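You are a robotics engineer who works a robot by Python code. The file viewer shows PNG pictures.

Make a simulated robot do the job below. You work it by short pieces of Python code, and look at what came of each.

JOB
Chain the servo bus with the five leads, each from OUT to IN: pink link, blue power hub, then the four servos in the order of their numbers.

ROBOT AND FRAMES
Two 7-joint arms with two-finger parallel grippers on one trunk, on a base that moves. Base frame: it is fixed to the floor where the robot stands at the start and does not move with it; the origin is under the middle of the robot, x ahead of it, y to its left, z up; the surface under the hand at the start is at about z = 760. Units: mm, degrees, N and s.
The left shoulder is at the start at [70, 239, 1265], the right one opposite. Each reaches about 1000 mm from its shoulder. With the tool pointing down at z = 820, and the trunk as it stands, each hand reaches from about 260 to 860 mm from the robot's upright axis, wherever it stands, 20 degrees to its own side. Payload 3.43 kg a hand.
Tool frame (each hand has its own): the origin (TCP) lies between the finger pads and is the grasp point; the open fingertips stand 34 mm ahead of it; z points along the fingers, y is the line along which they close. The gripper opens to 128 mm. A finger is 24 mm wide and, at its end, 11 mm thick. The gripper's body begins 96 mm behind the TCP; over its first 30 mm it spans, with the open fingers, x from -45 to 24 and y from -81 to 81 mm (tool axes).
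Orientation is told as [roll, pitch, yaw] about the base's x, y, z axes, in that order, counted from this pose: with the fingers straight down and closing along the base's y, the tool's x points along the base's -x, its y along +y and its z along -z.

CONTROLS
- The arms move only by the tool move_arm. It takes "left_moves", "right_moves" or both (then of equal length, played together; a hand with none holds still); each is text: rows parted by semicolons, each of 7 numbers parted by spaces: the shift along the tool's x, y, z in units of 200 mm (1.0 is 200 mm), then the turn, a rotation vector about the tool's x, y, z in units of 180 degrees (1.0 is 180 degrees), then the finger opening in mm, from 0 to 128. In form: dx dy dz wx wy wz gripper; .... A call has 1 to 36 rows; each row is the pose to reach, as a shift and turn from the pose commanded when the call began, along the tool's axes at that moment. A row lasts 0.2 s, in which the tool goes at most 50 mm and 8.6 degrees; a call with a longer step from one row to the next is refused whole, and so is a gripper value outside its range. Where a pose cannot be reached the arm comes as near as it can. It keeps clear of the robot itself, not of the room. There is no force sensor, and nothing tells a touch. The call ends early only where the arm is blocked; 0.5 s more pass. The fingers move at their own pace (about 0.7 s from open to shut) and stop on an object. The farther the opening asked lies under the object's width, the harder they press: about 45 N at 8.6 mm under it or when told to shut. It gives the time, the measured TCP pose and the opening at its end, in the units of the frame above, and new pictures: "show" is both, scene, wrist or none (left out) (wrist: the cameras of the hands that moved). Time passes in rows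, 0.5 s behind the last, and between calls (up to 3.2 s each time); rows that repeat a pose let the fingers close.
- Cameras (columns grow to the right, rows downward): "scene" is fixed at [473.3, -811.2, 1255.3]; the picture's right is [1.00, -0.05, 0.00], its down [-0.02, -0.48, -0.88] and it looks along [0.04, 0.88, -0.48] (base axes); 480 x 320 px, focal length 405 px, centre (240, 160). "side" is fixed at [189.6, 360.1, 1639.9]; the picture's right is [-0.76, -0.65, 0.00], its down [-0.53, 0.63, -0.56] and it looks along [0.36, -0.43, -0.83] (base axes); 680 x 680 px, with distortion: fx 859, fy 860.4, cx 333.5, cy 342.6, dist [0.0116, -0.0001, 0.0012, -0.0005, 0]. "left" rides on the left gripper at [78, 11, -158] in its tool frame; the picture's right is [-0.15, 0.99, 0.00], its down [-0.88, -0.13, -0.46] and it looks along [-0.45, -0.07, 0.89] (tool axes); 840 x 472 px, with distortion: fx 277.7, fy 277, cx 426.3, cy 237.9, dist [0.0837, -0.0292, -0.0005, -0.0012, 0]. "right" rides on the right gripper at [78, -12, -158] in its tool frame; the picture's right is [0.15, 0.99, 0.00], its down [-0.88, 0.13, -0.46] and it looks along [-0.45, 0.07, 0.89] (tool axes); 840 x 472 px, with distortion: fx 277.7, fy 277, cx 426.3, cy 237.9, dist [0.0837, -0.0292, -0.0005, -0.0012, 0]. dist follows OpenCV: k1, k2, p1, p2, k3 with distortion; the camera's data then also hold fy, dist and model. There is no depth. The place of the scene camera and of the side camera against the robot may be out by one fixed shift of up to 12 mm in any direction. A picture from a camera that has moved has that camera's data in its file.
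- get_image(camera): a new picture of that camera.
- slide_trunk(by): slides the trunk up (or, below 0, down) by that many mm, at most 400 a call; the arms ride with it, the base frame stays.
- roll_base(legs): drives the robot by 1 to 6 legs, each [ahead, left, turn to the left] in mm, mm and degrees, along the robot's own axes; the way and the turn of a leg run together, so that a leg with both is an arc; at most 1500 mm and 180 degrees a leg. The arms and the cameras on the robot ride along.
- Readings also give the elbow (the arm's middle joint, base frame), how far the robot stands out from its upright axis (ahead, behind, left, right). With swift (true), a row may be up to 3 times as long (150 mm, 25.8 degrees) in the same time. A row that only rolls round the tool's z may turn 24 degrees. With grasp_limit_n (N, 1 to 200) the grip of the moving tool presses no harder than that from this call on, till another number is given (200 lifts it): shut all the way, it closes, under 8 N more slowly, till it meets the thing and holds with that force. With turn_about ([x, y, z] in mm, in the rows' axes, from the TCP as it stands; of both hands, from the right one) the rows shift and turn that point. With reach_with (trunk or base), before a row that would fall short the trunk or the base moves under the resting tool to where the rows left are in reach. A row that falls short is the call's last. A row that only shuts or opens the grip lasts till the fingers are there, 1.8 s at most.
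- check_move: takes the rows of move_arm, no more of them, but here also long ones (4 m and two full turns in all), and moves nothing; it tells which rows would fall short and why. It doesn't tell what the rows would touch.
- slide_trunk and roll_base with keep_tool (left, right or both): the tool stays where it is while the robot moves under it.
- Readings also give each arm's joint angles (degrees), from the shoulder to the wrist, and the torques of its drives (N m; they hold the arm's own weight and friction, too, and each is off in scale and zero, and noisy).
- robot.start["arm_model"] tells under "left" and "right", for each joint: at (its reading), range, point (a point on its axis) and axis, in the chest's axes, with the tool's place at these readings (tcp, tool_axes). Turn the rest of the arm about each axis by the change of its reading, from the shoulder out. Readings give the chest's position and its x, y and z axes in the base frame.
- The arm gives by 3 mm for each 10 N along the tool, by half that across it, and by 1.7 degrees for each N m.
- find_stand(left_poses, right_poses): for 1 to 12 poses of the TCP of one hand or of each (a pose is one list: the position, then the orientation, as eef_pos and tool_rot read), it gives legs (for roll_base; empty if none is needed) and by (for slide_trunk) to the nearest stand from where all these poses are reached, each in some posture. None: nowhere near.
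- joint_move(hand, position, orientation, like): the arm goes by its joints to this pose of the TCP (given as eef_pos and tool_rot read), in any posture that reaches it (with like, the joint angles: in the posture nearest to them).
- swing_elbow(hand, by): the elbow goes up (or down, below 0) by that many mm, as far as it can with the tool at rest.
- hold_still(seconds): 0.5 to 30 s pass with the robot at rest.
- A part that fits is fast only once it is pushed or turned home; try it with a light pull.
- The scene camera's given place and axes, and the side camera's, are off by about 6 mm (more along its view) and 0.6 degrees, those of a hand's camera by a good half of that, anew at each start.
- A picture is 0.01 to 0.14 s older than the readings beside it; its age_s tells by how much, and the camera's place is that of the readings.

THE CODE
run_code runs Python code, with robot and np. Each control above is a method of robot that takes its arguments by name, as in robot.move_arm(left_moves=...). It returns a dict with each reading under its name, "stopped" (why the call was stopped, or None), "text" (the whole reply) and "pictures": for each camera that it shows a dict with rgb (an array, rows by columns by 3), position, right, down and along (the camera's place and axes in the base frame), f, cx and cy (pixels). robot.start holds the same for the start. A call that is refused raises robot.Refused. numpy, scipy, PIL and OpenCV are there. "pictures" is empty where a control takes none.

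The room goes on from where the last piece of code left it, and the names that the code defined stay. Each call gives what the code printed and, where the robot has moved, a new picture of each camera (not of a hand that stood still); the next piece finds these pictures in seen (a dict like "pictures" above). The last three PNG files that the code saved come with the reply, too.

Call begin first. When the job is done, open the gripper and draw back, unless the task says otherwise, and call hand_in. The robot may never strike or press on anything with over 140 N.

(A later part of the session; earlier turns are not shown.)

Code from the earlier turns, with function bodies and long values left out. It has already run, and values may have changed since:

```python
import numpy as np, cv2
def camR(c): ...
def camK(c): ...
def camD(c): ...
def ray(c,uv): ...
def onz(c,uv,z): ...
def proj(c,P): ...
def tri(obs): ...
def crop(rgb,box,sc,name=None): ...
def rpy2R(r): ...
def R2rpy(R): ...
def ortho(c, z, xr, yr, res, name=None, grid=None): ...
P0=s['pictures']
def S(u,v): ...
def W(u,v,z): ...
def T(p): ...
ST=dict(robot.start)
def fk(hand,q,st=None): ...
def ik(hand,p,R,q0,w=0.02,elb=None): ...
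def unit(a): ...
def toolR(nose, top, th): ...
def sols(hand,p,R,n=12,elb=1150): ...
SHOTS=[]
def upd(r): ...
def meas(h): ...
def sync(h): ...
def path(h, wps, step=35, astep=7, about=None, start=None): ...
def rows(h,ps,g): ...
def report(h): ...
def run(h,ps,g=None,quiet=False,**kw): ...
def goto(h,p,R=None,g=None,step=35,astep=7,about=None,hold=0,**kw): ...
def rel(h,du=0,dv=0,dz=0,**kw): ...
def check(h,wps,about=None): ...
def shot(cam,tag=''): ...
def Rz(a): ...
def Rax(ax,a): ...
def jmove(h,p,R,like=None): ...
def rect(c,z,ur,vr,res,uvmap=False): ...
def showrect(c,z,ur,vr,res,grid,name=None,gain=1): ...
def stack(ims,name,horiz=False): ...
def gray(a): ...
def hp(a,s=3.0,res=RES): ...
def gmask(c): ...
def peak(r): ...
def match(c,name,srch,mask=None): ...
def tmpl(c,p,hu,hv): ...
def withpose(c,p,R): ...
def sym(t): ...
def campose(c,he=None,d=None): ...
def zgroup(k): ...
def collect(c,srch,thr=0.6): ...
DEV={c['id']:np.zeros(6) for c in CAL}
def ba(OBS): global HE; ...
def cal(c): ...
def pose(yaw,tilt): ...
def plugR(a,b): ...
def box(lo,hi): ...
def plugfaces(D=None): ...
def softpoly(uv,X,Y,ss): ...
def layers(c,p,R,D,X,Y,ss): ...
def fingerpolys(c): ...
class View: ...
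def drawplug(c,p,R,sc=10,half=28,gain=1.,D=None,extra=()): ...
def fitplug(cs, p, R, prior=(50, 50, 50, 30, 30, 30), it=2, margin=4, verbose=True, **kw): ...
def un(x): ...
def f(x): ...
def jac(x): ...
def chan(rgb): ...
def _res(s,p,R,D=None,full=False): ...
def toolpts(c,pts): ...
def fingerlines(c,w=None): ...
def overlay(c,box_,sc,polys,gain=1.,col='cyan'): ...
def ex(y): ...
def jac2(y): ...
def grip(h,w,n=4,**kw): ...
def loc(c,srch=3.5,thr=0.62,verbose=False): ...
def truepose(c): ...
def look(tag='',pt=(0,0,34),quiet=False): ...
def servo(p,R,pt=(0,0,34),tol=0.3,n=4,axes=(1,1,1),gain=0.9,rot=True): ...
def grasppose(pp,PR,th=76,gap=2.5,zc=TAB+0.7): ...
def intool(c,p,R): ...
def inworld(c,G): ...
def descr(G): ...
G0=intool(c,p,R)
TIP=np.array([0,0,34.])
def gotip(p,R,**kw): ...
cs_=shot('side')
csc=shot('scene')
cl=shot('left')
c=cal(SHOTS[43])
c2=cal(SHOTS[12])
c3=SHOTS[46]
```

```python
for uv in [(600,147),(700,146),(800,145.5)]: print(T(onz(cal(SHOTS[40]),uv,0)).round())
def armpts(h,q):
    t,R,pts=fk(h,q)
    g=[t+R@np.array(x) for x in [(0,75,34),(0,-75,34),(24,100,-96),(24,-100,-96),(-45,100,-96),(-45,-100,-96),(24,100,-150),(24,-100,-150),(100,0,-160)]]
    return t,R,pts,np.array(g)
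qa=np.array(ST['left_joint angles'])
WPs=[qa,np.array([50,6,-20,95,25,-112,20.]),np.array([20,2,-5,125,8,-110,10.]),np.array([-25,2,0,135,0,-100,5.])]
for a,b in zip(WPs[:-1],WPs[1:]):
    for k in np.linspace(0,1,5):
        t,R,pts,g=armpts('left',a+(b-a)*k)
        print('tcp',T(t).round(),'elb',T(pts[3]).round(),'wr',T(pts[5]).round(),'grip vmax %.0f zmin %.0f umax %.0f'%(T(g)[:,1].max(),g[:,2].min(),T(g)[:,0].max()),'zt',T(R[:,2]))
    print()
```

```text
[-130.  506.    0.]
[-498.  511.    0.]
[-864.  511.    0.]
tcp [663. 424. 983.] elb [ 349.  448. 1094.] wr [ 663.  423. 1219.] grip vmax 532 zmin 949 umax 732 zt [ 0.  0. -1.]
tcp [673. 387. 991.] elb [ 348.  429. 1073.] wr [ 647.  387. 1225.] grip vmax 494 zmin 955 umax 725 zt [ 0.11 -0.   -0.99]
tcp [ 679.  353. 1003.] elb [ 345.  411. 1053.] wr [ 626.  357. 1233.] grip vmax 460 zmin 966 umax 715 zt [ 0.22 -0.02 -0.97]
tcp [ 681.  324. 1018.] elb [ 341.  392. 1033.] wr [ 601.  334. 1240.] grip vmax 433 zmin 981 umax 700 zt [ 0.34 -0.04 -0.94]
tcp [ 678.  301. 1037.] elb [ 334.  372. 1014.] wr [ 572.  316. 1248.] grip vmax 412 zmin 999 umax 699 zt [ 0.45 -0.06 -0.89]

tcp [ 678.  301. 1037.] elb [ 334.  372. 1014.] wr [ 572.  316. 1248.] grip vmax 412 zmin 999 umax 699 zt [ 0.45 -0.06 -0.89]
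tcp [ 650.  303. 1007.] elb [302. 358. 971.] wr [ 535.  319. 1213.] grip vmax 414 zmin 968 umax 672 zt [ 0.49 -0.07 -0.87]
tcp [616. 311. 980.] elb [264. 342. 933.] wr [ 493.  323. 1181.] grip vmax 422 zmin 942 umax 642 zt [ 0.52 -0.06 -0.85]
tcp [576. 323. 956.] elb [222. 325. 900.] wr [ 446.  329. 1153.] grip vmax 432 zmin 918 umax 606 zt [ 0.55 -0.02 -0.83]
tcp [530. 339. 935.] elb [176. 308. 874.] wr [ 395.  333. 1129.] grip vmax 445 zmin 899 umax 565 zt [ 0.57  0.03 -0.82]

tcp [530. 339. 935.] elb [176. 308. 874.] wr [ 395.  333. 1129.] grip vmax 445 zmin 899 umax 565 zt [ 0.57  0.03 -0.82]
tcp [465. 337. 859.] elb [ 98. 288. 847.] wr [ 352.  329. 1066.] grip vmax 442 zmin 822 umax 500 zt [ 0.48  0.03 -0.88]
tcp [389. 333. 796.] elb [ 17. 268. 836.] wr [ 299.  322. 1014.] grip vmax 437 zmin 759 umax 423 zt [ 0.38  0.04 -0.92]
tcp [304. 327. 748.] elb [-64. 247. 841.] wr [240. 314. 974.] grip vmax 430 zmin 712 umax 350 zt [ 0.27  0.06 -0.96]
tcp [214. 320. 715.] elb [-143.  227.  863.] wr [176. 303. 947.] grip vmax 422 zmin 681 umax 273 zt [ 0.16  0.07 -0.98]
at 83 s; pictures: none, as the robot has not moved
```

```python
gotip(W(600,90,960),pose(0,60),step=20)
WPs=[qa,np.array([50,6,-20,95,25,-112,20.]),np.array([20,3,-5,125,8,-100,10.]),np.array([-10,3,0,135,0,-55,5.]),np.array([-40,3,0,135,0,-15,5.]),np.array([-42,3,0,135,0,-90,5.])]
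for a,b in zip(WPs[1:-1],WPs[2:]):
    for k in np.linspace(0,1,5):
        t,R,pts,g=armpts('left',a+(b-a)*k); gi=T(g)
        print('tcp',T(t).round(),'elb',T(pts[3]).round(),'wr',T(pts[5]).round(),'vmax %.0f'%gi[:,1].max(),'lowest',gi[gi[:,2].argmin()].round(),'umax %.0f'%gi[:,0].max())
    print()
def jq(h,q):
    t,R,pts=fk(h,q); t0_,R0_,_=fk(h,ST[h+'_joint angles'])
    return jmove(h,t,R,q)
r=jq('left',WPs[1]); print(r['stands out'])
```

```text
right uvz [571.1  91.  975.8] err [ 0.5  1.  -1.2] rot [-0.2  -0.1   0.17] w 11.9 q [  88.   10. -120.  126.   28. -112.  -45.] elb [ 553. -154. 1236.]
tcp [ 676.  301. 1037.] elb [ 332.  371. 1014.] wr [ 570.  315. 1247.] vmax 411 lowest [686. 373. 998.] umax 697
tcp [ 656.  303. 1012.] elb [299. 359. 971.] wr [ 533.  320. 1212.] vmax 415 lowest [668. 375. 973.] umax 680
tcp [630. 313. 991.] elb [261. 345. 933.] wr [ 490.  326. 1180.] vmax 424 lowest [643. 385. 953.] umax 658
tcp [597. 329. 974.] elb [218. 330. 900.] wr [ 444.  332. 1152.] vmax 437 lowest [609. 402. 937.] umax 630
tcp [557. 350. 960.] elb [172. 314. 874.] wr [ 392.  337. 1129.] vmax 452 lowest [566. 424. 927.] umax 596

tcp [557. 350. 960.] elb [172. 314. 874.] wr [ 392.  337. 1129.] vmax 452 lowest [566. 424. 927.] umax 596
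tcp [543. 358. 941.] elb [121. 302. 854.] wr [ 361.  336. 1089.] vmax 456 lowest [553. 434. 910.] umax 585
tcp [521. 368. 928.] elb [ 68. 288. 841.] wr [ 326.  333. 1055.] vmax 460 lowest [532. 445. 902.] umax 567
tcp [494. 377. 922.] elb [ 13. 275. 836.] wr [ 287.  330. 1027.] vmax 462 lowest [504. 456. 901.] umax 542
tcp [461. 384. 923.] elb [-41. 261. 838.] wr [ 247.  325. 1004.] vmax 464 lowest [283. 332. 884.] umax 512

tcp [461. 384. 923.] elb [-41. 261. 838.] wr [ 247.  325. 1004.] vmax 464 lowest [283. 332. 884.] umax 512
tcp [429. 373. 902.] elb [-95. 247. 847.] wr [212. 316. 973.] vmax 454 lowest [254. 324. 855.] umax 481
tcp [394. 362. 886.] elb [-146.  234.  863.] wr [173. 306. 947.] vmax 442 lowest [220. 314. 831.] umax 445
tcp [355. 350. 876.] elb [-196.  221.  886.] wr [132. 295. 927.] vmax 430 lowest [184. 304. 813.] umax 406
tcp [314. 337. 871.] elb [-242.  209.  916.] wr [ 88. 284. 913.] vmax 417 lowest [145. 292. 801.] umax 364

tcp [314. 337. 871.] elb [-242.  209.  916.] wr [ 88. 284. 913.] vmax 417 lowest [145. 292. 801.] umax 364
tcp [285. 333. 796.] elb [-245.  208.  918.] wr [ 85. 283. 912.] vmax 416 lowest [294. 412. 777.] umax 333
tcp [233. 323. 734.] elb [-248.  207.  920.] wr [ 82. 282. 911.] vmax 413 lowest [233. 401. 707.] umax 276
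tcp [164. 309. 692.] elb [-251.  206.  923.] wr [ 79. 281. 910.] vmax 406 lowest [199. 242. 660.] umax 199
tcp [ 86. 292. 674.] elb [-254.  206.  925.] wr [ 76. 281. 910.] vmax 396 lowest [110. 222. 638.] umax 155

left uvz [680.1 401.3 993.5] err [  4.  100.6 -43.2] rot [ 3.16 20.02  8.34] w 128.2 q [  62.   18.  -36.   72.   42. -111.   27.] elb [ 346.  451. 1094.]
stopped (left hand): the arm was blocked; the commanded pose is now the measured one
Traceback (most recent call last):
  File "code26", line 12, in <module>
    r=jq('left',WPs[1]); print(r['stands out'])
  File "code26", line 11, in jq
    return jmove(h,t,R,q)
  File "code6", line 6, in jmove
    if r['stopped']: print(r['stopped']); sync(h); raise RuntimeError('stopped')
                                                   ^^^^^^^^^^^^^^^^^^^^^^^^^^^^^
RuntimeError: stopped
at 87 s; pictures: scene, right, left, side
```

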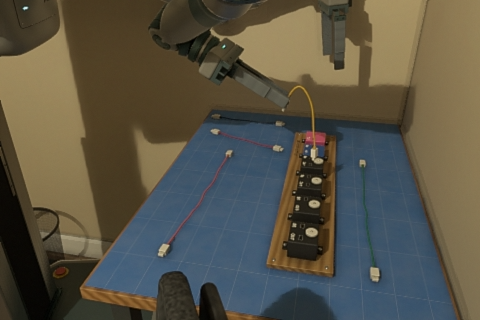

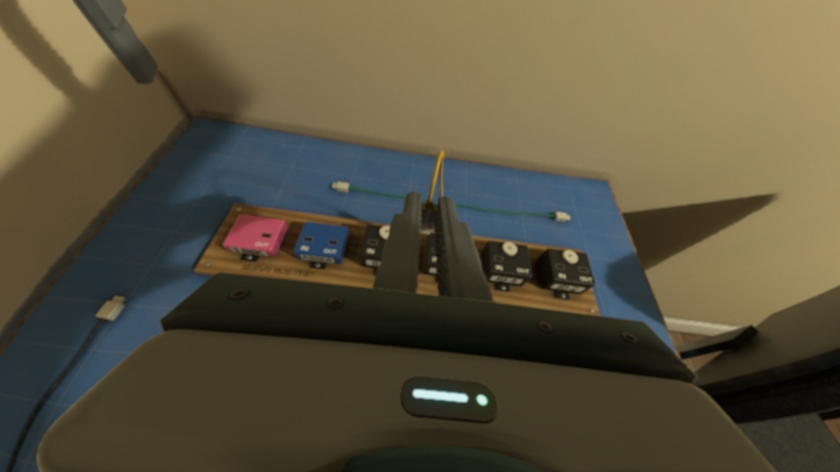

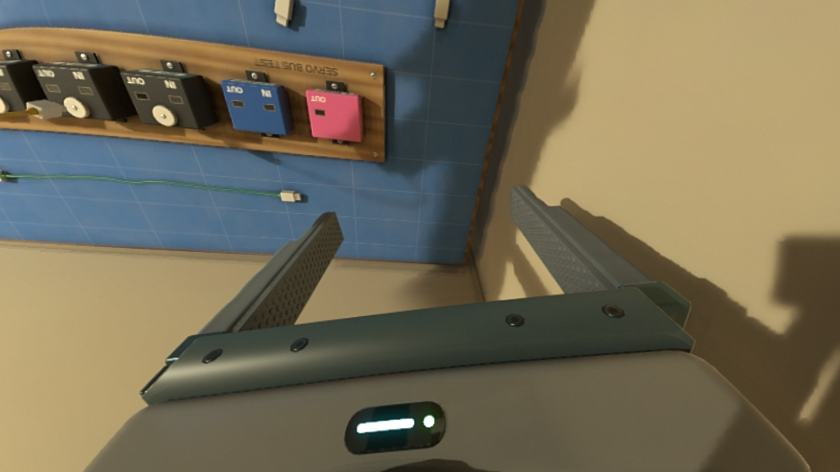

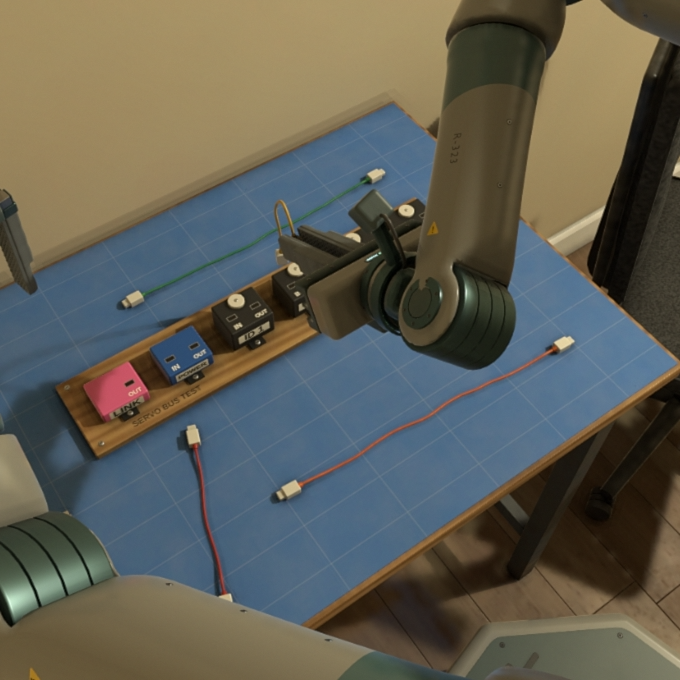

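```python
print(ST['text'])
r=upd(robot.hold_still(seconds=0.5)); print(r['text'])
print(T(fk('left',ST['left_joint angles'])[2]))
```

```text
time_s: 87.0
left_eef_pos: [759.7, 215.4, 993.5]
left_tool_rot: [0.2, -6.9, -1.1]
left_gripper_width: 128.2
left_joint angles: [62.2, 17.7, -36.2, 72.2, 42.1, -111.4, 27.2]
left_joint torques: [25.74, 5.45, 6.02, 3.98, 0.12, -0.2, -0.1]
left_elbow: [449.2, 347.9, 1093.9]
right_eef_pos: [573.8, -59.0, 975.9]
right_tool_rot: [0.3, 60.3, 165.6]
right_gripper_width: 11.9
right_joint angles: [88.2, 10.3, -119.5, 125.3, 28.0, -111.6, -45.4]
right_joint torques: [27.49, 1.39, 8.67, 2.78, -0.45, -0.34, 0.51]
right_elbow: [496.3, -285.9, 1234.3]
trunk travel left (down, up): [-745.0, 195.0]
robot x, y, heading: [-0.3, 1.3, 0.0]
stands out: [794.0, 299.0, 435.0, 373.0]
chest position: [4.9, -1.2, 1264.2]
chest axes: [[1.0, 0.0002, -0.0039], [-0.0002, 1.0, 0.0009], [0.0039, -0.0009, 1.0]]
stopped (left hand): the arm was blocked; the commanded pose is now the measured one
time_s: 87.5
left_eef_pos: [759.6, 215.4, 993.5]
left_tool_rot: [0.0, -6.8, -1.3]
left_gripper_width: 128.2
left_joint angles: [62.2, 17.7, -36.2, 72.1, 42.2, -111.4, 27.2]
left_joint torques: [28.24, 4.76, 6.63, 3.82, 0.15, -0.22, -0.11]
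left_elbow: [449.2, 347.9, 1093.9]
right_eef_pos: [573.7, -59.0, 976.1]
right_tool_rot: [0.3, 60.3, 165.6]
right_gripper_width: 11.9
right_joint angles: [88.2, 10.3, -119.5, 125.4, 28.1, -111.6, -45.4]
right_joint torques: [27.34, 1.37, 8.36, 2.83, -0.41, -0.21, 0.32]
right_elbow: [496.3, -285.9, 1234.3]
trunk travel left (down, up): [-745.0, 195.0]
robot x, y, heading: [-0.3, 1.3, 0.0]
stands out: [794.0, 299.0, 435.0, 373.0]
chest position: [4.7, -1.0, 1264.0]
chest axes: [[1.0, 0.0001, -0.0038], [-0.0001, 1.0, 0.0007], [0.0038, -0.0007, 1.0]]
[[  25.14  174.31 1264.57]
 [   5.78  248.01 1264.62]
 [ 100.68  313.31 1207.64]
 [ 343.56  452.44 1095.34]
 [ 451.98  447.37 1125.14]
 [ 647.68  394.01 1231.28]
 [ 654.28  395.82 1176.71]]
at 88 s; pictures: scene, side
```

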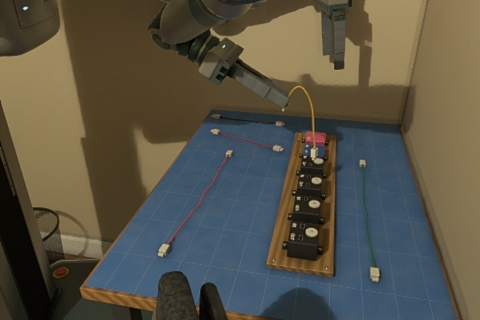

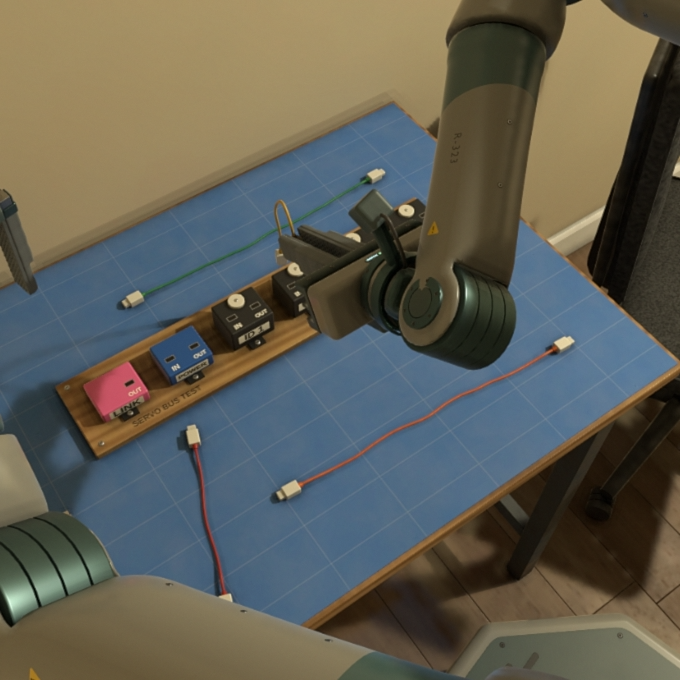

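```python
r=upd(robot.swing_elbow(hand='left',by=-15)); print(r['text'])
print(T(fk('left',ST['left_joint angles'])[2][3]))
cs_=P0['side']
for n,uv,z in [('caster',(600,510),0),('leg',(518,575),0),('base corner',(585,618),300),('base corner',(585,618),250),('base c2',(490,622),300)]: print(n,onz(cs_,uv,z).round(),T(onz(cs_,uv,z)).round())
crop(cs_['rgb'],(380,400,680,680),3,'a.png')
```

```text
time_s: 88.4
left_eef_pos: [760.2, 218.5, 993.4]
left_tool_rot: [-0.1, -6.8, -1.3]
left_gripper_width: 128.2
left_joint angles: [60.5, 15.4, -31.1, 72.3, 37.0, -113.7, 24.3]
left_joint torques: [27.05, 1.65, 5.46, 3.76, -0.06, -0.26, -0.11]
left_elbow: [451.0, 339.2, 1080.2]
right_eef_pos: [574.2, -59.5, 974.8]
right_tool_rot: [0.5, 60.3, 165.6]
right_gripper_width: 11.9
right_joint angles: [88.2, 10.3, -119.5, 125.5, 28.0, -111.8, -45.4]
right_joint torques: [27.15, 0.98, 8.42, 2.59, -0.65, -0.17, 0.4]
right_elbow: [493.0, -290.1, 1236.6]
trunk travel left (down, up): [-745.0, 195.0]
robot x, y, heading: [-0.2, 1.3, 0.0]
stands out: [794.0, 299.0, 419.0, 372.0]
chest position: [5.2, 0.1, 1265.4]
chest axes: [[1.0, 0.0, -0.0045], [0.0, 1.0, -0.0003], [0.0045, 0.0003, 1.0]]
[ 346.09  439.16 1084.6 ]
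caster [ 233. -530.    0.] [ 361. -454.    0.]
leg [ 286. -308.    0.] [ 355. -226.    0.]
base corner [ 152. -196.  300.] [ 197. -151.  300.]
base corner [ 150. -217.  250.] [ 201. -172.  250.]
base c2 [260. -96. 300.] [276. -27. 300.]
at 88 s; pictures: scene, side, a.png
```

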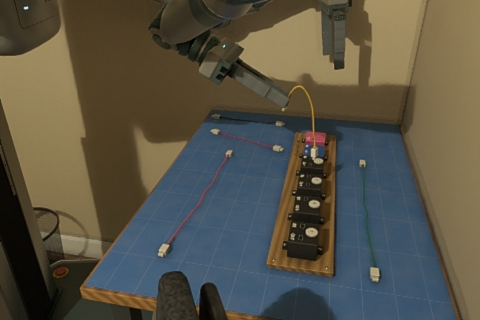

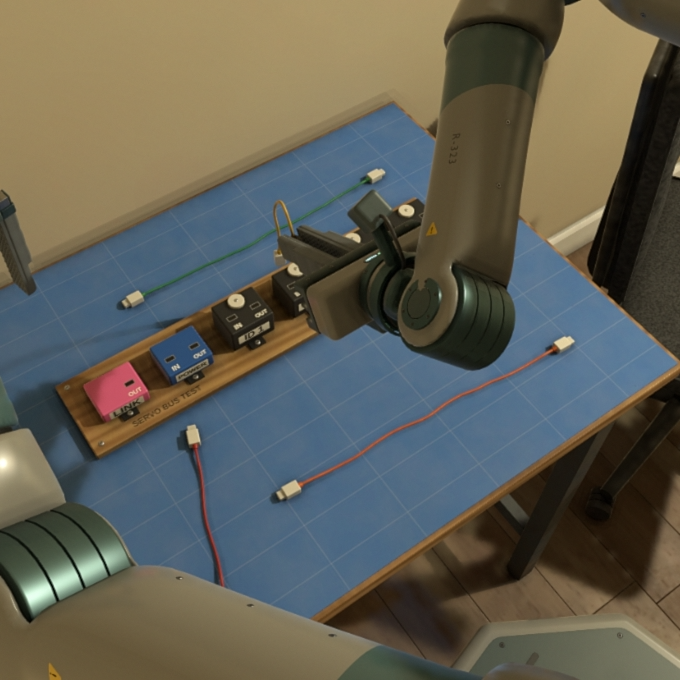

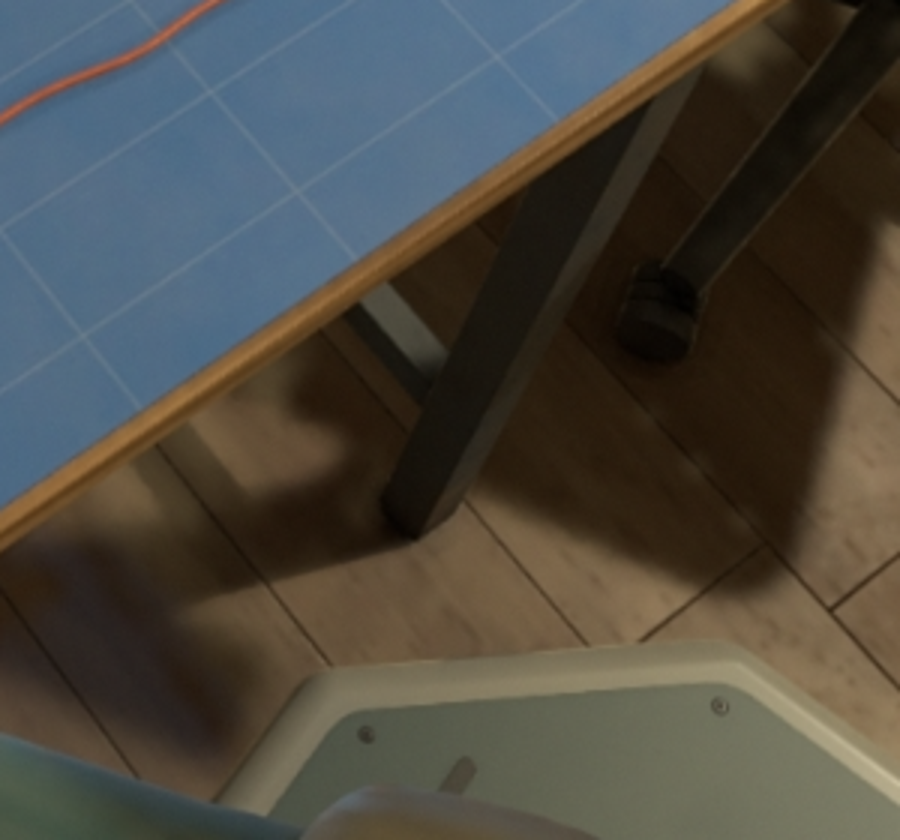

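```python
sync('left')
rel('right',dz=40,dv=20,step=15)
r=upd(robot.roll_base(legs=[[-10,-110,0]])); print(r['text'])
sync('left');sync('right'); report('left'); report('right')
```

```text
right uvz [ 569.8  109.9 1015.9] err [-0.8 -0.1 -1.1] rot [-0.3  -0.1  -0.01] w 11.9 q [  96.    6. -120.  125.   37. -109.  -42.] elb [ 549. -126. 1297.]
time_s: 91.7
left_eef_pos: [750.7, 108.2, 993.6]
left_tool_rot: [0.2, -6.8, -1.3]
left_gripper_width: 128.2
left_joint angles: [60.3, 15.0, -30.3, 72.3, 36.1, -114.1, 23.7]
left_joint torques: [27.68, 3.3, 5.96, 4.87, 0.3, -0.22, -0.06]
left_elbow: [436.5, 222.9, 1081.5]
right_eef_pos: [569.0, -148.7, 1017.0]
right_tool_rot: [0.4, 60.2, 165.8]
right_gripper_width: 11.9
right_joint angles: [96.3, 6.3, -119.7, 125.3, 37.1, -108.8, -41.8]
right_joint torques: [27.35, 1.03, 8.86, 1.0, -0.39, -0.43, 0.4]
right_elbow: [484.4, -368.8, 1295.9]
trunk travel left (down, up): [-745.0, 195.0]
robot x, y, heading: [-12.7, -106.8, -0.1]
stands out: [794.0, 299.0, 417.0, 343.0]
chest position: [-3.6, -108.1, 1264.2]
chest axes: [[1.0, -0.0015, -0.0048], [0.0015, 1.0, -0.0011], [0.0048, 0.0011, 1.0]]
left uvz [698.6 295.3 993.6] err [0. 0. 0.] rot [0. 0. 0.] w 128.2 q [  60.   15.  -30.   72.   36. -114.   24.] elb [ 366.  326. 1082.]
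right uvz [ 588.1    0.7 1017. ] err [0. 0. 0.] rot [0. 0. 0.] w 11.9 q [  96.    6. -120.  125.   37. -109.  -42.] elb [ 562. -234. 1296.]
at 92 s; pictures: scene, right, left, side
```

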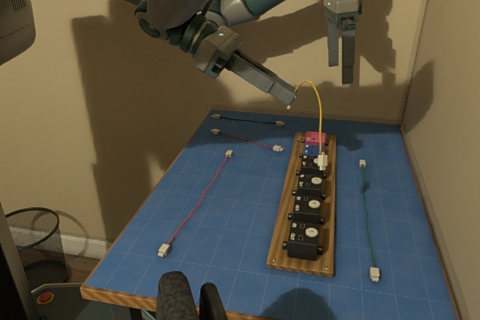

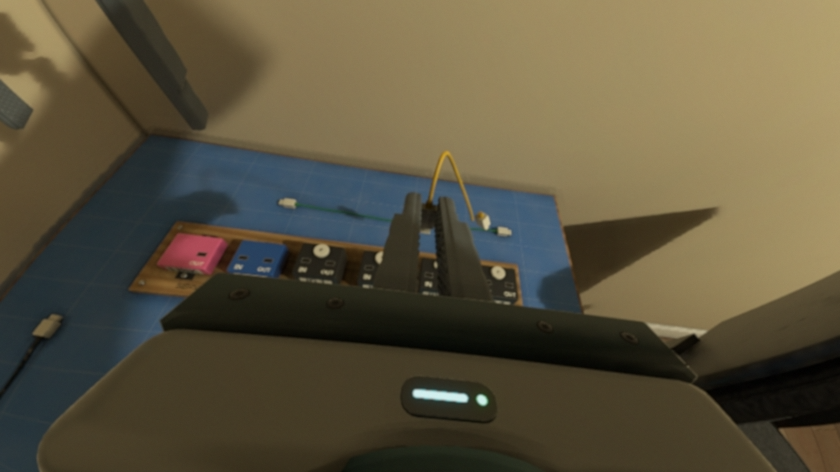

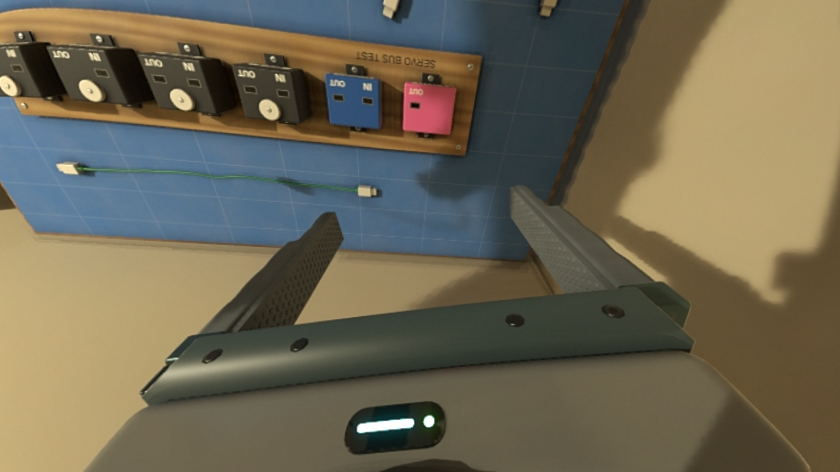

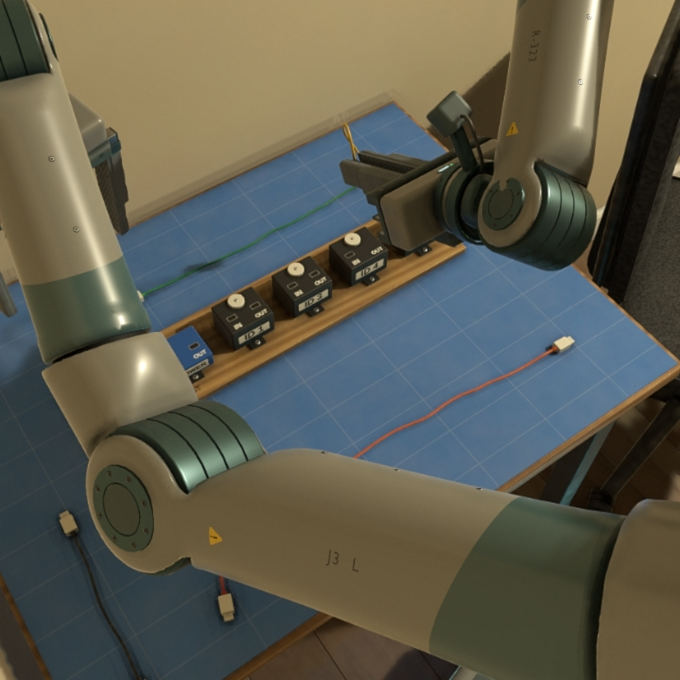

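```python
qa=np.array(ST['left_joint angles'])
WPs=[qa,np.array([56,10,-22,76,25,-85,18.]),np.array([42,5,-10,95,12,-85,10.]),np.array([20,3,-5,115,8,-70,10.])]
def follow(h,WPs,n=4,vmax=385):
    for a,b in zip(WPs[:-1],WPs[1:]):
        for k in np.linspace(0,1,n+1)[1:]:
            t,R,pts=fk(h,a+(b-a)*k)
            goto(h,t,R,step=18,astep=4,quiet=True)
            e=T(ST[h+'_elbow']); ep=T(pts[3])
            if e[1]-ep[1]>20:
                upd(robot.swing_elbow(hand=h,by=float(np.clip(ep[2]-e[2],-40,-8))))
            report(h)
            if T(ST[h+'_elbow'])[1]>vmax: raise RuntimeError('elbow out')
follow('left',WPs)
```

```text
left uvz [ 727.1  281.3 1003.7] err [-0.  -3.3  1.9] rot [ 0.01 -0.2   0.03] w 128.2 q [  59.   15.  -29.   75.   35. -107.   24.] elb [ 363.  324. 1074.]
left uvz [ 756.8  275.  1013.1] err [-0.5  0.5  1.2] rot [-0.16  0.24  0.29] w 128.2 q [  58.   14.  -28.   76.   33. -100.   23.] elb [ 363.  321. 1070.]
left uvz [ 784.   266.6 1028.4] err [-1.  -1.8  2.3] rot [-0.2   0.21  0.13] w 128.2 q [ 58.  14. -28.  77.  31. -92.  23.] elb [ 361.  314. 1064.]
left uvz [ 809.1  262.6 1045.3] err [-0.7 -1.6  1. ] rot [-0.09  0.32  0.27] w 128.2 q [ 57.  13. -27.  78.  29. -84.  22.] elb [ 363.  313. 1062.]
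left uvz [ 800.2  257.  1043.2] err [-0.2 -1.7  1.6] rot [-0.2   0.02 -0.03] w 128.2 q [ 53.  10. -21.  82.  24. -85.  19.] elb [ 354.  293. 1032.]
left uvz [ 787.4  255.6 1039.7] err [-1.2 -1.6  0.8] rot [-0.08  0.03 -0.02] w 128.2 q [ 49.  10. -19.  87.  20. -85.  17.] elb [ 340.  284. 1014.]
left uvz [ 771.8  258.7 1038.3] err [-1.7 -2.1  0.9] rot [-0.08  0.21 -0.21] w 128.2 q [ 46.   8. -16.  92.  17. -86.  15.] elb [326. 275. 990.]
left uvz [ 756.2  265.3 1035.9] err [-0.5 -2.4  0.7] rot [-0.16 -0.22 -0.15] w 128.2 q [ 42.   7. -12.  97.  13. -86.  12.] elb [315. 262. 970.]
left uvz [ 738.4  258.5 1018.3] err [ 0.2 -3.6  0.8] rot [-0.16 -0.02 -0.08] w 128.2 q [ 37.   7. -12. 102.  12. -82.  13.] elb [284. 254. 943.]
left uvz [ 715.9  255.8 1003.8] err [-0.4 -2.3  0.3] rot [ 0.02  0.16 -0.28] w 128.2 q [ 31.   4.  -8. 106.  10. -78.  11.] elb [258. 230. 915.]
left uvz [690.5 254.7 994.7] err [-0.2 -1.4  0.1] rot [-0.09 -0.19 -0.08] w 128.2 q [ 25.   4.  -7. 112.   9. -74.  12.] elb [221. 220. 892.]
left uvz [660.3 254.2 987. ] err [-2.2 -1.3 -0.3] rot [-0.23 -0.18 -0.02] w 128.2 q [ 20.   5.  -6. 117.   8. -70.  12.] elb [185. 214. 873.]
at 111 s; pictures: scene, left, side
```

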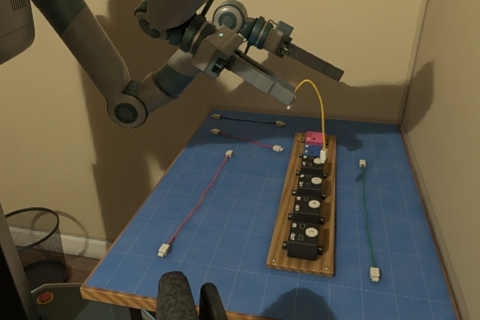

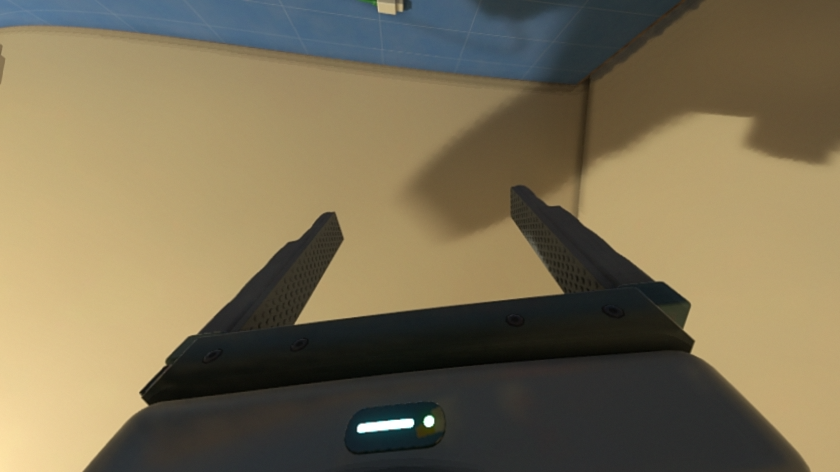

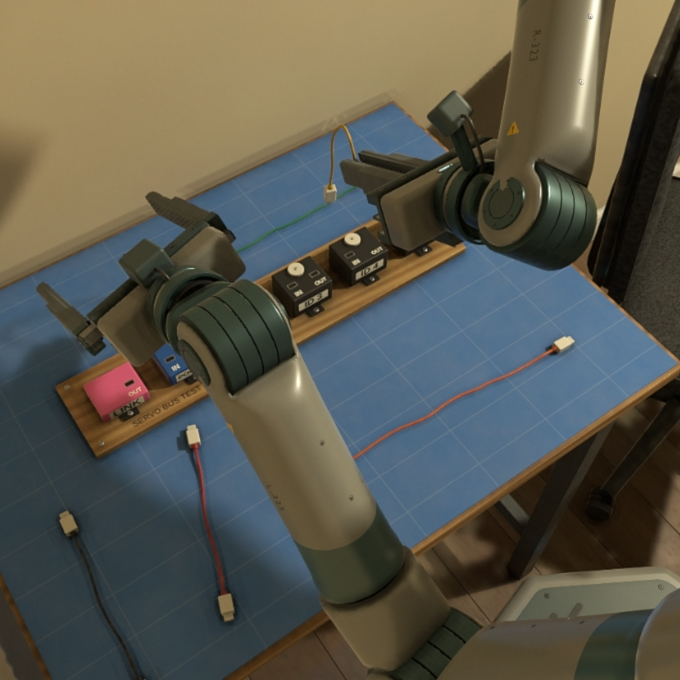

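```python
qa=np.array(ST['left_joint angles'])
WPs=[qa,np.array([-10,4,0,130,0,-50,5.]),np.array([-40,4,0,130,0,-10,5.]),np.array([-42,4,0,130,0,-45,5.]),np.array([-42,4,0,130,0,-80,5.])]
for q in WPs: 
    t,R,pts,g=armpts('left',q); print(T(t).round(),T(pts[3]).round(),T(g).max(0).round(),T(g).min(0).round())
follow('left',WPs[:3],n=4,vmax=300)
```

```text
[656. 253. 993.] [184. 215. 875.] [ 699.  354. 1091.] [472. 140. 965.]
[490. 283. 899.] [-25. 159. 840.] [541. 364. 975.] [313. 147. 860.]
[330. 230. 844.] [-226.  107.  918.] [379. 310. 908.] [159.  98. 773.]
[246. 218. 710.] [-237.  104.  927.] [288. 306. 811.] [ 70.  90. 684.]
[120. 194. 649.] [-237.  104.  927.] [179. 295. 798.] [  5.  80. 612.]
left uvz [618.6 260.2 961.9] err [-1.1 -1.3  1.2] rot [-0.16  0.21 -0.16] w 128.2 q [ 12.   6.  -6. 122.   6. -67.  12.] elb [132. 210. 856.]
left uvz [579.5 266.7 935. ] err [-0.9 -2.1  2. ] rot [-0.02 -0.08 -0.15] w 128.2 q [  4.   6.  -5. 124.   3. -60.  12.] elb [ 79. 200. 843.]
left uvz [534.2 275.6 914. ] err [-2.5 -0.   1.2] rot [-0.24 -0.03  0.14] w 128.2 q [ -3.   7.  -4. 128.   0. -55.  12.] elb [ 22. 191. 841.]
left uvz [487.5 281.5 899.7] err [-3.2 -0.5  1.3] rot [-0.38  0.1  -0.23] w 128.2 q [-11.   1.   3. 131.   3. -51.  -1.] elb [-23. 132. 838.]
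left uvz [455.3 266.4 877.6] err [-0.9 -2.4  0.2] rot [ 0.04 -0.    0.03] w 128.2 q [-18.   0.   2. 131.   3. -40.  -1.] elb [-75. 117. 847.]
left uvz [417.1 252.8 863. ] err [-0.2 -3.1  2.7] rot [ 0.13 -0.01 -0.07] w 128.2 q [-26.   1.   2. 131.   4. -30.  -1.] elb [-129.  110.  862.]
left uvz [372.6 241.1 848.8] err [-1.6 -3.1 -0.3] rot [-0.17 -0.05 -0.26] w 128.2 q [-33.   2.   1. 131.   5. -20.  -1.] elb [-180.  104.  892.]
left uvz [326.5 228.  846.4] err [-2.6 -1.8  1.8] rot [ 0.1  -0.13 -0.25] w 128.2 q [-41.   3.   1. 131.   6.  -9.  -1.] elb [-228.  100.  922.]
at 122 s; pictures: scene, left, side
```

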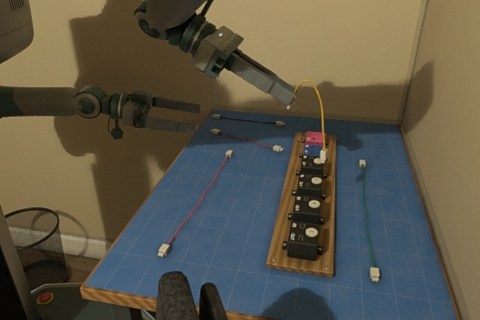

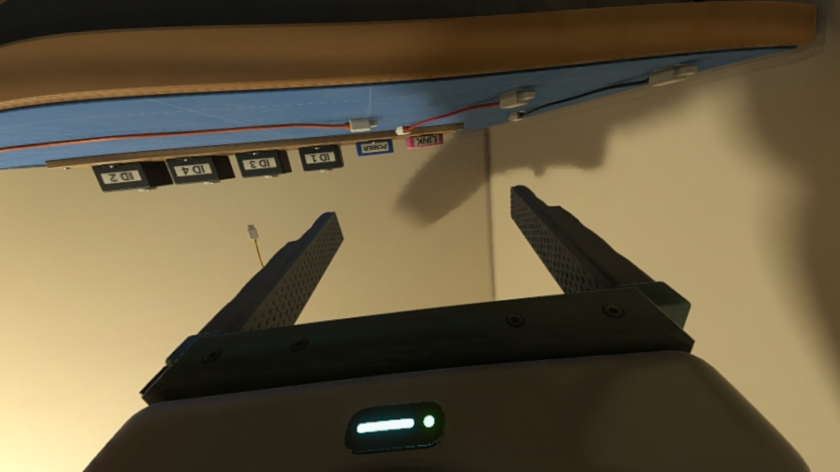

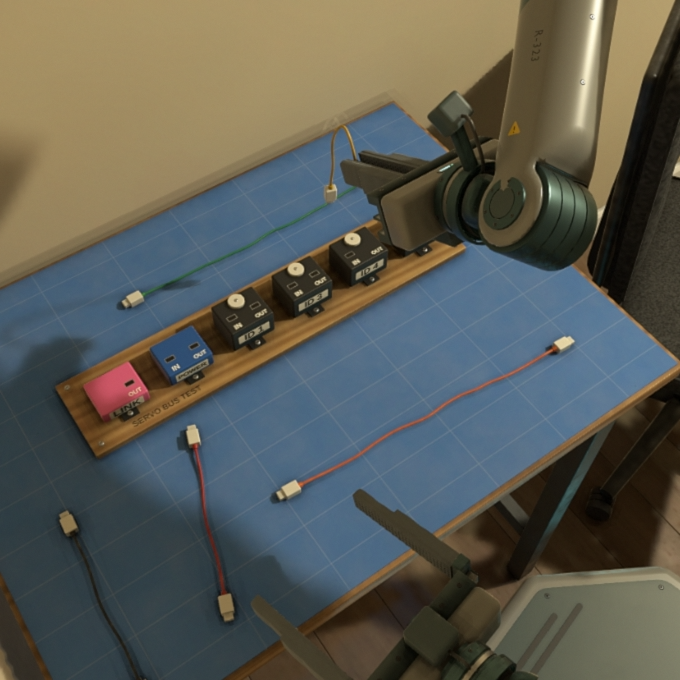

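```python
qa=np.array(ST['left_joint angles'])
WPs=[qa,np.array([-56,4,0,133,0,8,0.]),np.array([-56,4,0,133,0,-30,0.]),np.array([-45,4,0,130,0,-78,0.])]
for a,b in zip(WPs[:-1],WPs[1:]):
    for k in np.linspace(0,1,5)[1:]:
        t,R,pts,g=armpts('left',a+(b-a)*k); print(T(t).round(),T(pts[3]).round(),T(g[:2]).round().ravel())
```

```text
[301. 222. 852.] [-253.   96.  938.] [317. 302. 846. 350. 156. 848.]
[278. 215. 857.] [-273.   92.  957.] [295. 296. 853. 327. 149. 852.]
[256. 208. 864.] [-293.   89.  978.] [273. 288. 862. 304. 141. 859.]
[234. 199. 872.] [-311.   85.  999.] [252. 279. 872. 281. 132. 866.]
[227. 199. 834.] [-311.   85.  999.] [244. 280. 828. 274. 133. 822.]
[214. 198. 797.] [-311.   85.  999.] [230. 278. 786. 259. 131. 780.]
[195. 196. 763.] [-311.   85.  999.] [208. 276. 747. 238. 129. 741.]
[171. 192. 732.] [-311.   85.  999.] [181. 272. 712. 210. 125. 706.]
[157. 193. 700.] [-298.   89.  983.] [162. 271. 676. 192. 124. 670.]
[139. 192. 674.] [-284.   92.  968.] [139. 270. 647. 169. 123. 641.]
[118. 190. 656.] [-270.   96.  954.] [113. 267. 627. 143. 120. 620.]
[ 96. 188. 645.] [-255.  100.  940.] [ 84. 264. 615. 115. 117. 608.]
at 122 s; pictures: none, as the robot has not moved
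```

```python
WPs=[qa,np.array([-50,4,0,134,0,-2,0.]),np.array([-50,4,0,134,0,-40,0.]),np.array([-40,4,0,130,0,-82,0.])]
for a,b in zip(WPs[:-1],WPs[1:]):
    for k in np.linspace(0,1,5)[1:]:
        t,R,pts,g=armpts('left',a+(b-a)*k); print(T(t).round(),T(pts[3]).round(),T(g[:2]).round().ravel())
follow('left',WPs,n=3,vmax=300)
print(ST['stands out'])
```

```text
[310. 224. 852.] [-244.   99.  931.] [327. 305. 846. 359. 158. 847.]
[297. 220. 856.] [-257.   97.  942.] [314. 300. 851. 346. 154. 850.]
[284. 215. 861.] [-270.   95.  954.] [301. 296. 858. 332. 149. 854.]
[271. 210. 866.] [-282.   93.  966.] [289. 291. 865. 319. 144. 858.]
[262. 210. 828.] [-282.   93.  966.] [279. 291. 821. 309. 144. 815.]
[248. 209. 792.] [-282.   93.  966.] [262. 289. 780. 292. 142. 773.]
[227. 206. 759.] [-282.   93.  966.] [239. 286. 742. 269. 139. 735.]
[202. 202. 729.] [-282.   93.  966.] [210. 282. 708. 240. 135. 702.]
[188. 203. 701.] [-269.   96.  953.] [192. 281. 677. 222. 134. 670.]
[171. 202. 679.] [-255.  100.  940.] [170. 280. 652. 201. 133. 645.]
[152. 200. 662.] [-241.  103.  928.] [146. 277. 634. 177. 131. 626.]
[132. 198. 652.] [-227.  107.  917.] [121. 274. 622. 152. 128. 614.]
left uvz [304.5 222.1 853.8] err [-1.2 -0.6  0.6] rot [-0.01  0.1  -0.15] w 128.2 q [-45.   4.   0. 132.   5.  -6.  -2.] elb [-251.   99.  937.]
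left uvz [288.2 214.2 859.8] err [ 0.2 -2.8  0.7] rot [-0.01 -0.02  0.24] w 128.2 q [-48.   3.   0. 133.   4.  -4.  -3.] elb [-268.   92.  951.]
left uvz [268.8 206.8 865.2] err [-2.3 -1.8 -0.4] rot [ 0.05  0.01 -0.13] w 128.2 q [-51.   4.  -0. 134.   3.  -1.  -4.] elb [-283.   89.  972.]
left uvz [257.9 205.2 815.6] err [-0.3 -3.1  0.5] rot [-0.13 -0.21  0.21] w 128.2 q [-51.   3.   0. 134.   3. -13.  -4.] elb [-282.   86.  970.]
left uvz [232.8 203.7 769.2] err [-1.9 -1.8  0.5] rot [-0.02 -0.11  0.09] w 128.2 q [-51.   2.   1. 134.   2. -26.  -4.] elb [-283.   77.  972.]
left uvz [200.2 198.4 729.5] err [-1.7 -2.3  0.9] rot [-0.23 -0.18  0.17] w 128.2 q [-51.   2.   1. 134.   2. -39.  -3.] elb [-279.   75.  969.]
left uvz [182.2 196.6 693.9] err [-0.6 -4.   1.3] rot [-0.15 -0.26 -0.12] w 128.2 q [-48.   2.   1. 133.   1. -53.  -3.] elb [-265.   83.  953.]
left uvz [159.5 197.7 667.2] err [ 0.6 -1.4  0.8] rot [ 0.06 -0.21 -0.01] w 128.2 q [-44.   2.   1. 132.   0. -67.  -3.] elb [-246.   83.  934.]
left uvz [132.3 194.5 651.7] err [ 0.1 -1.9  0.6] rot [-0.29 -0.47 -0.28] w 128.2 q [-41.   1.   2. 131.  -0. -81.  -4.] elb [-227.   88.  920.]
[618.0, 299.0, 346.0, 344.0]
at 132 s; pictures: scene, left, side
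```

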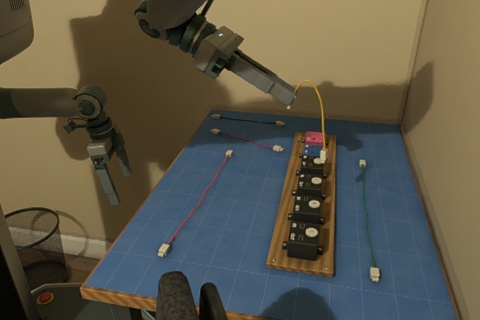

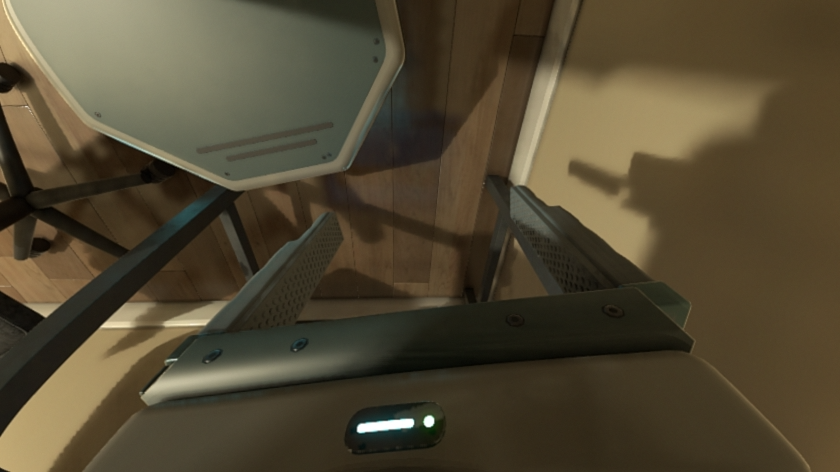

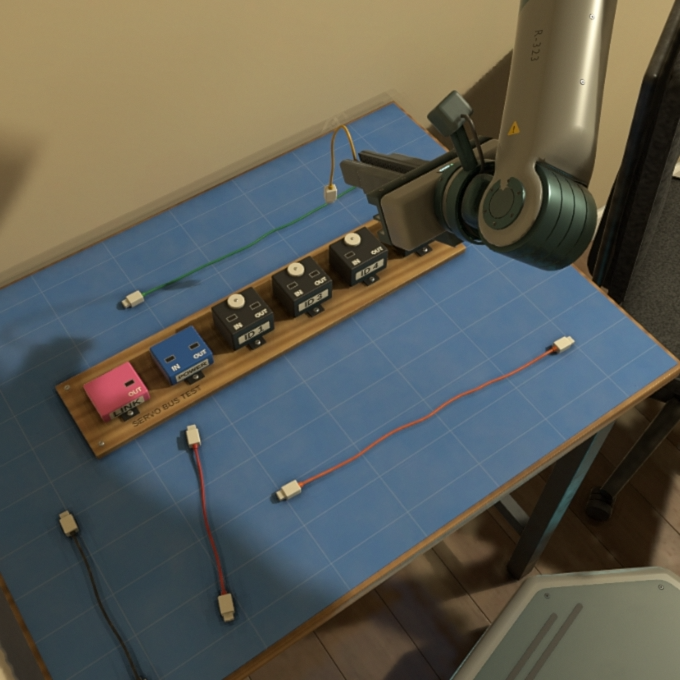

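```python
r=upd(robot.roll_base(legs=[[45,110,0]])); print(r['text'])
sync('left');sync('right'); report('right')
upd(robot.swing_elbow(hand='right',by=-60))
gotip(W(600,230,940),pose(0,45),step=15,astep=3,hold=3)
c=shot('right'); cc=loc(c,srch=8,verbose=True); print(T(DEV[c['id']][:3]),T(np.degrees(DEV[c['id']][3:])))
```

```text
time_s: 134.1
left_eef_pos: [221.5, 263.8, 651.6]
left_tool_rot: [3.0, -7.9, -3.4]
left_gripper_width: 128.2
left_joint angles: [-40.6, 0.9, 1.9, 130.6, -0.5, -81.8, -3.6]
left_joint torques: [-9.29, 2.21, 0.67, 6.49, 0.26, -0.02, -0.07]
left_elbow: [-151.5, 248.5, 919.8]
right_eef_pos: [615.1, -39.2, 1015.6]
right_tool_rot: [0.5, 60.2, 165.8]
right_gripper_width: 11.9
right_joint angles: [96.2, 6.4, -119.8, 124.8, 37.0, -108.3, -42.1]
right_joint torques: [26.97, 1.31, 7.98, 1.82, -0.26, -0.34, 0.35]
right_elbow: [531.6, -261.2, 1294.7]
trunk travel left (down, up): [-745.0, 195.0]
robot x, y, heading: [32.1, 2.5, -0.0]
stands out: [618.0, 299.0, 347.0, 343.0]
chest position: [36.0, 1.2, 1264.1]
chest axes: [[1.0, -0.0026, -0.0023], [0.0026, 1.0, -0.0016], [0.0023, 0.0016, 1.0]]
right uvz [ 604.9  118.3 1015.6] err [0. 0. 0.] rot [0. 0. 0.] w 11.9 q [  96.    6. -120.  125.   37. -108.  -42.] elb [ 581. -118. 1295.]
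right uvz [575.3 228.9 964. ] err [-0.6 -1.1 -0. ] rot [ 0.07 -0.4  -0.02] w 11.9 q [  91.   -3. -112.  107.   48.  -97.  -50.] elb [ 563.  -45. 1255.]
{'Lout': np.float64(0.03), '1in': np.float64(0.12), '1out': np.float64(0.09), '1outT': np.float64(0.16), '3in': np.float64(0.19), '3inT': np.float64(0.17), '3out': np.float64(0.09), '3outT': np.float64(0.11), '4in': np.float64(0.09), '4inT': np.float64(0.1), '4outT': np.float64(0.04), 'g5_6': np.float64(0.05), 'g6_6': np.float64(0.06), 'g7_6': np.float64(0.09), 'g8_5': np.float64(0.06), 'g8_6': np.float64(0.02)}
[-0.52 -0.39 -0.22] [-0.01  0.05 -0.05]
at 138 s; pictures: scene, right, left, side
```

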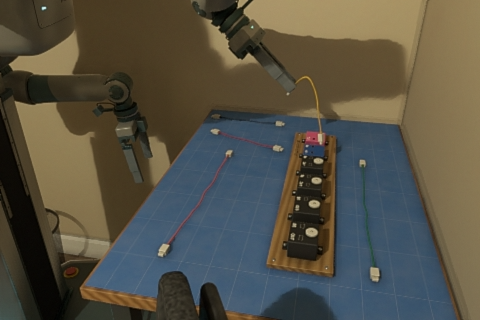

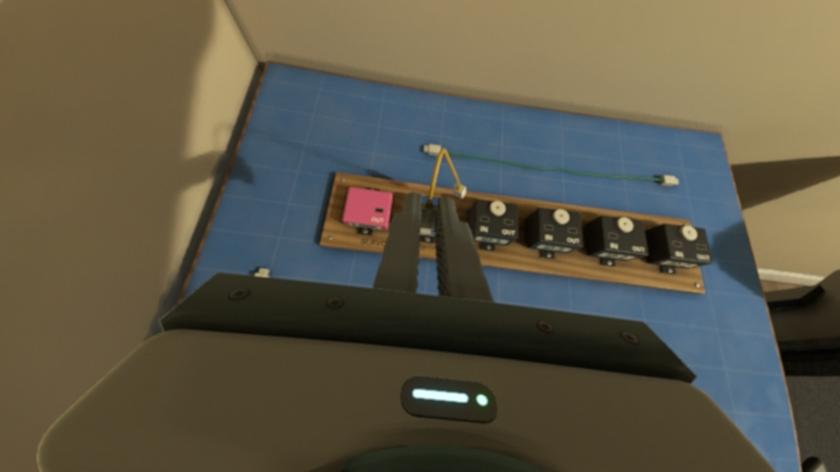

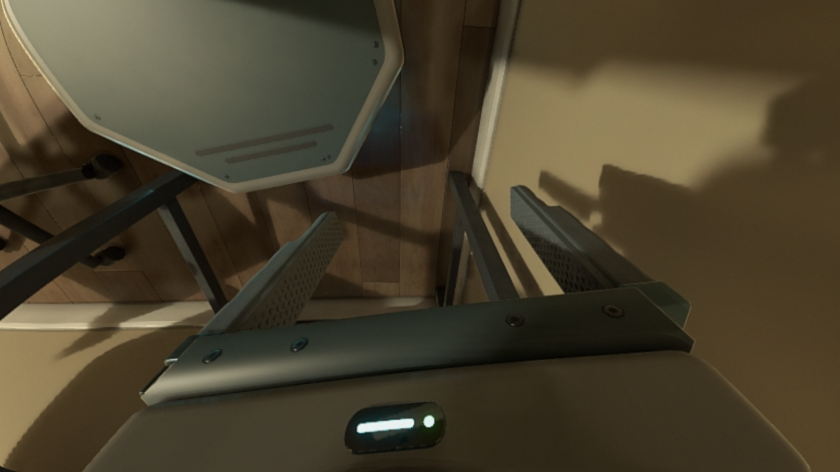

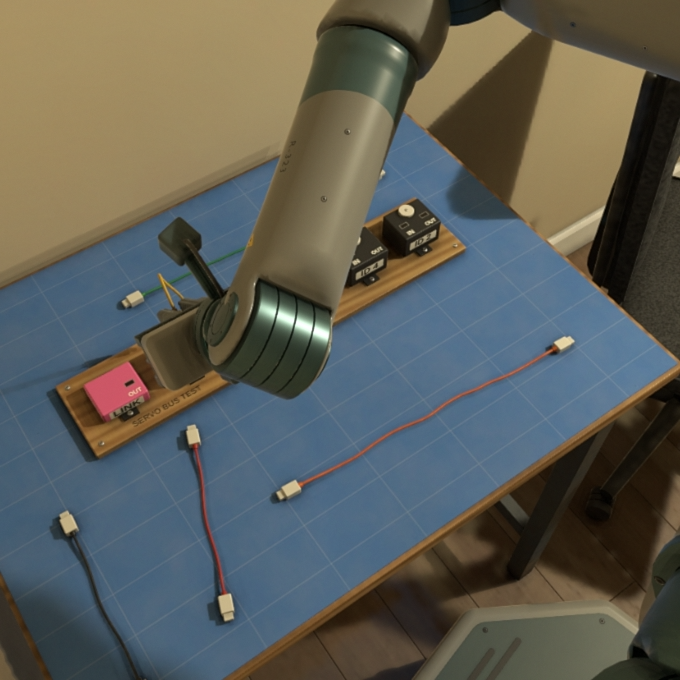

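```python
def ghost(c,G):
    return toolpts(c,[G[0]])[0],(toolpts(c,G[1].T)-toolpts(c,[[0,0,0]])).T
def showhand(c,G,gain=2.,sc=10,half=28):
    p,R=ghost(c,G); return drawplug(c,p,R,sc,half,gain)
Gs=(G0[0]*[1,0,1],plugR(G0[1][:,0]*[1,0,1],G0[1][:,2]*[1,0,1]))
gotip(W(500,200,950),pose(0,20),step=15,astep=3,hold=3)
c1=look()
gotip(W(480,150,950),pose(-60,20),step=15,astep=3,hold=3)
c2=look()
ims=[showhand(cal(c),Gs,g) for c,g in ((SHOTS[38],2),(SHOTS[40],2),(SHOTS[43],2.5),(cc,2.5),(c1,2),(c2,2))]
stack([stack(ims[:3],'a.png',True),stack(ims[3:],'a.png',True)],'a.png')
```

```text
right uvz [487.3 200.2 982.8] err [-1.1  0.2  0.9] rot [-0.    0.    0.11] w 11.9 q [  90.    3. -100.  114.   70.  -93.  -53.] elb [ 575.  -88. 1261.]
#48 n=26 e=0.07 pt [499.07 199.46 950.47] vs cmd [-0.93 -0.54  0.47] rot [0.03 0.06 0.  ] sd [0.25 0.19 0.19]
right uvz [473.4 158.8 983.4] err [-0.8 -1.2  1.5] rot [-0.09  0.16 -0.15] w 11.9 q [  91.    1. -101.  106.   88.  -99.    0.] elb [ 566.  -76. 1274.]
#49 n=23 e=0.07 pt [478.93 148.37 950.85] vs cmd [-1.07 -1.63  0.85] rot [-0.19  0.19 -0.19] sd [0.28 0.22 0.18]
at 148 s; pictures: scene, right, side, a.png
```

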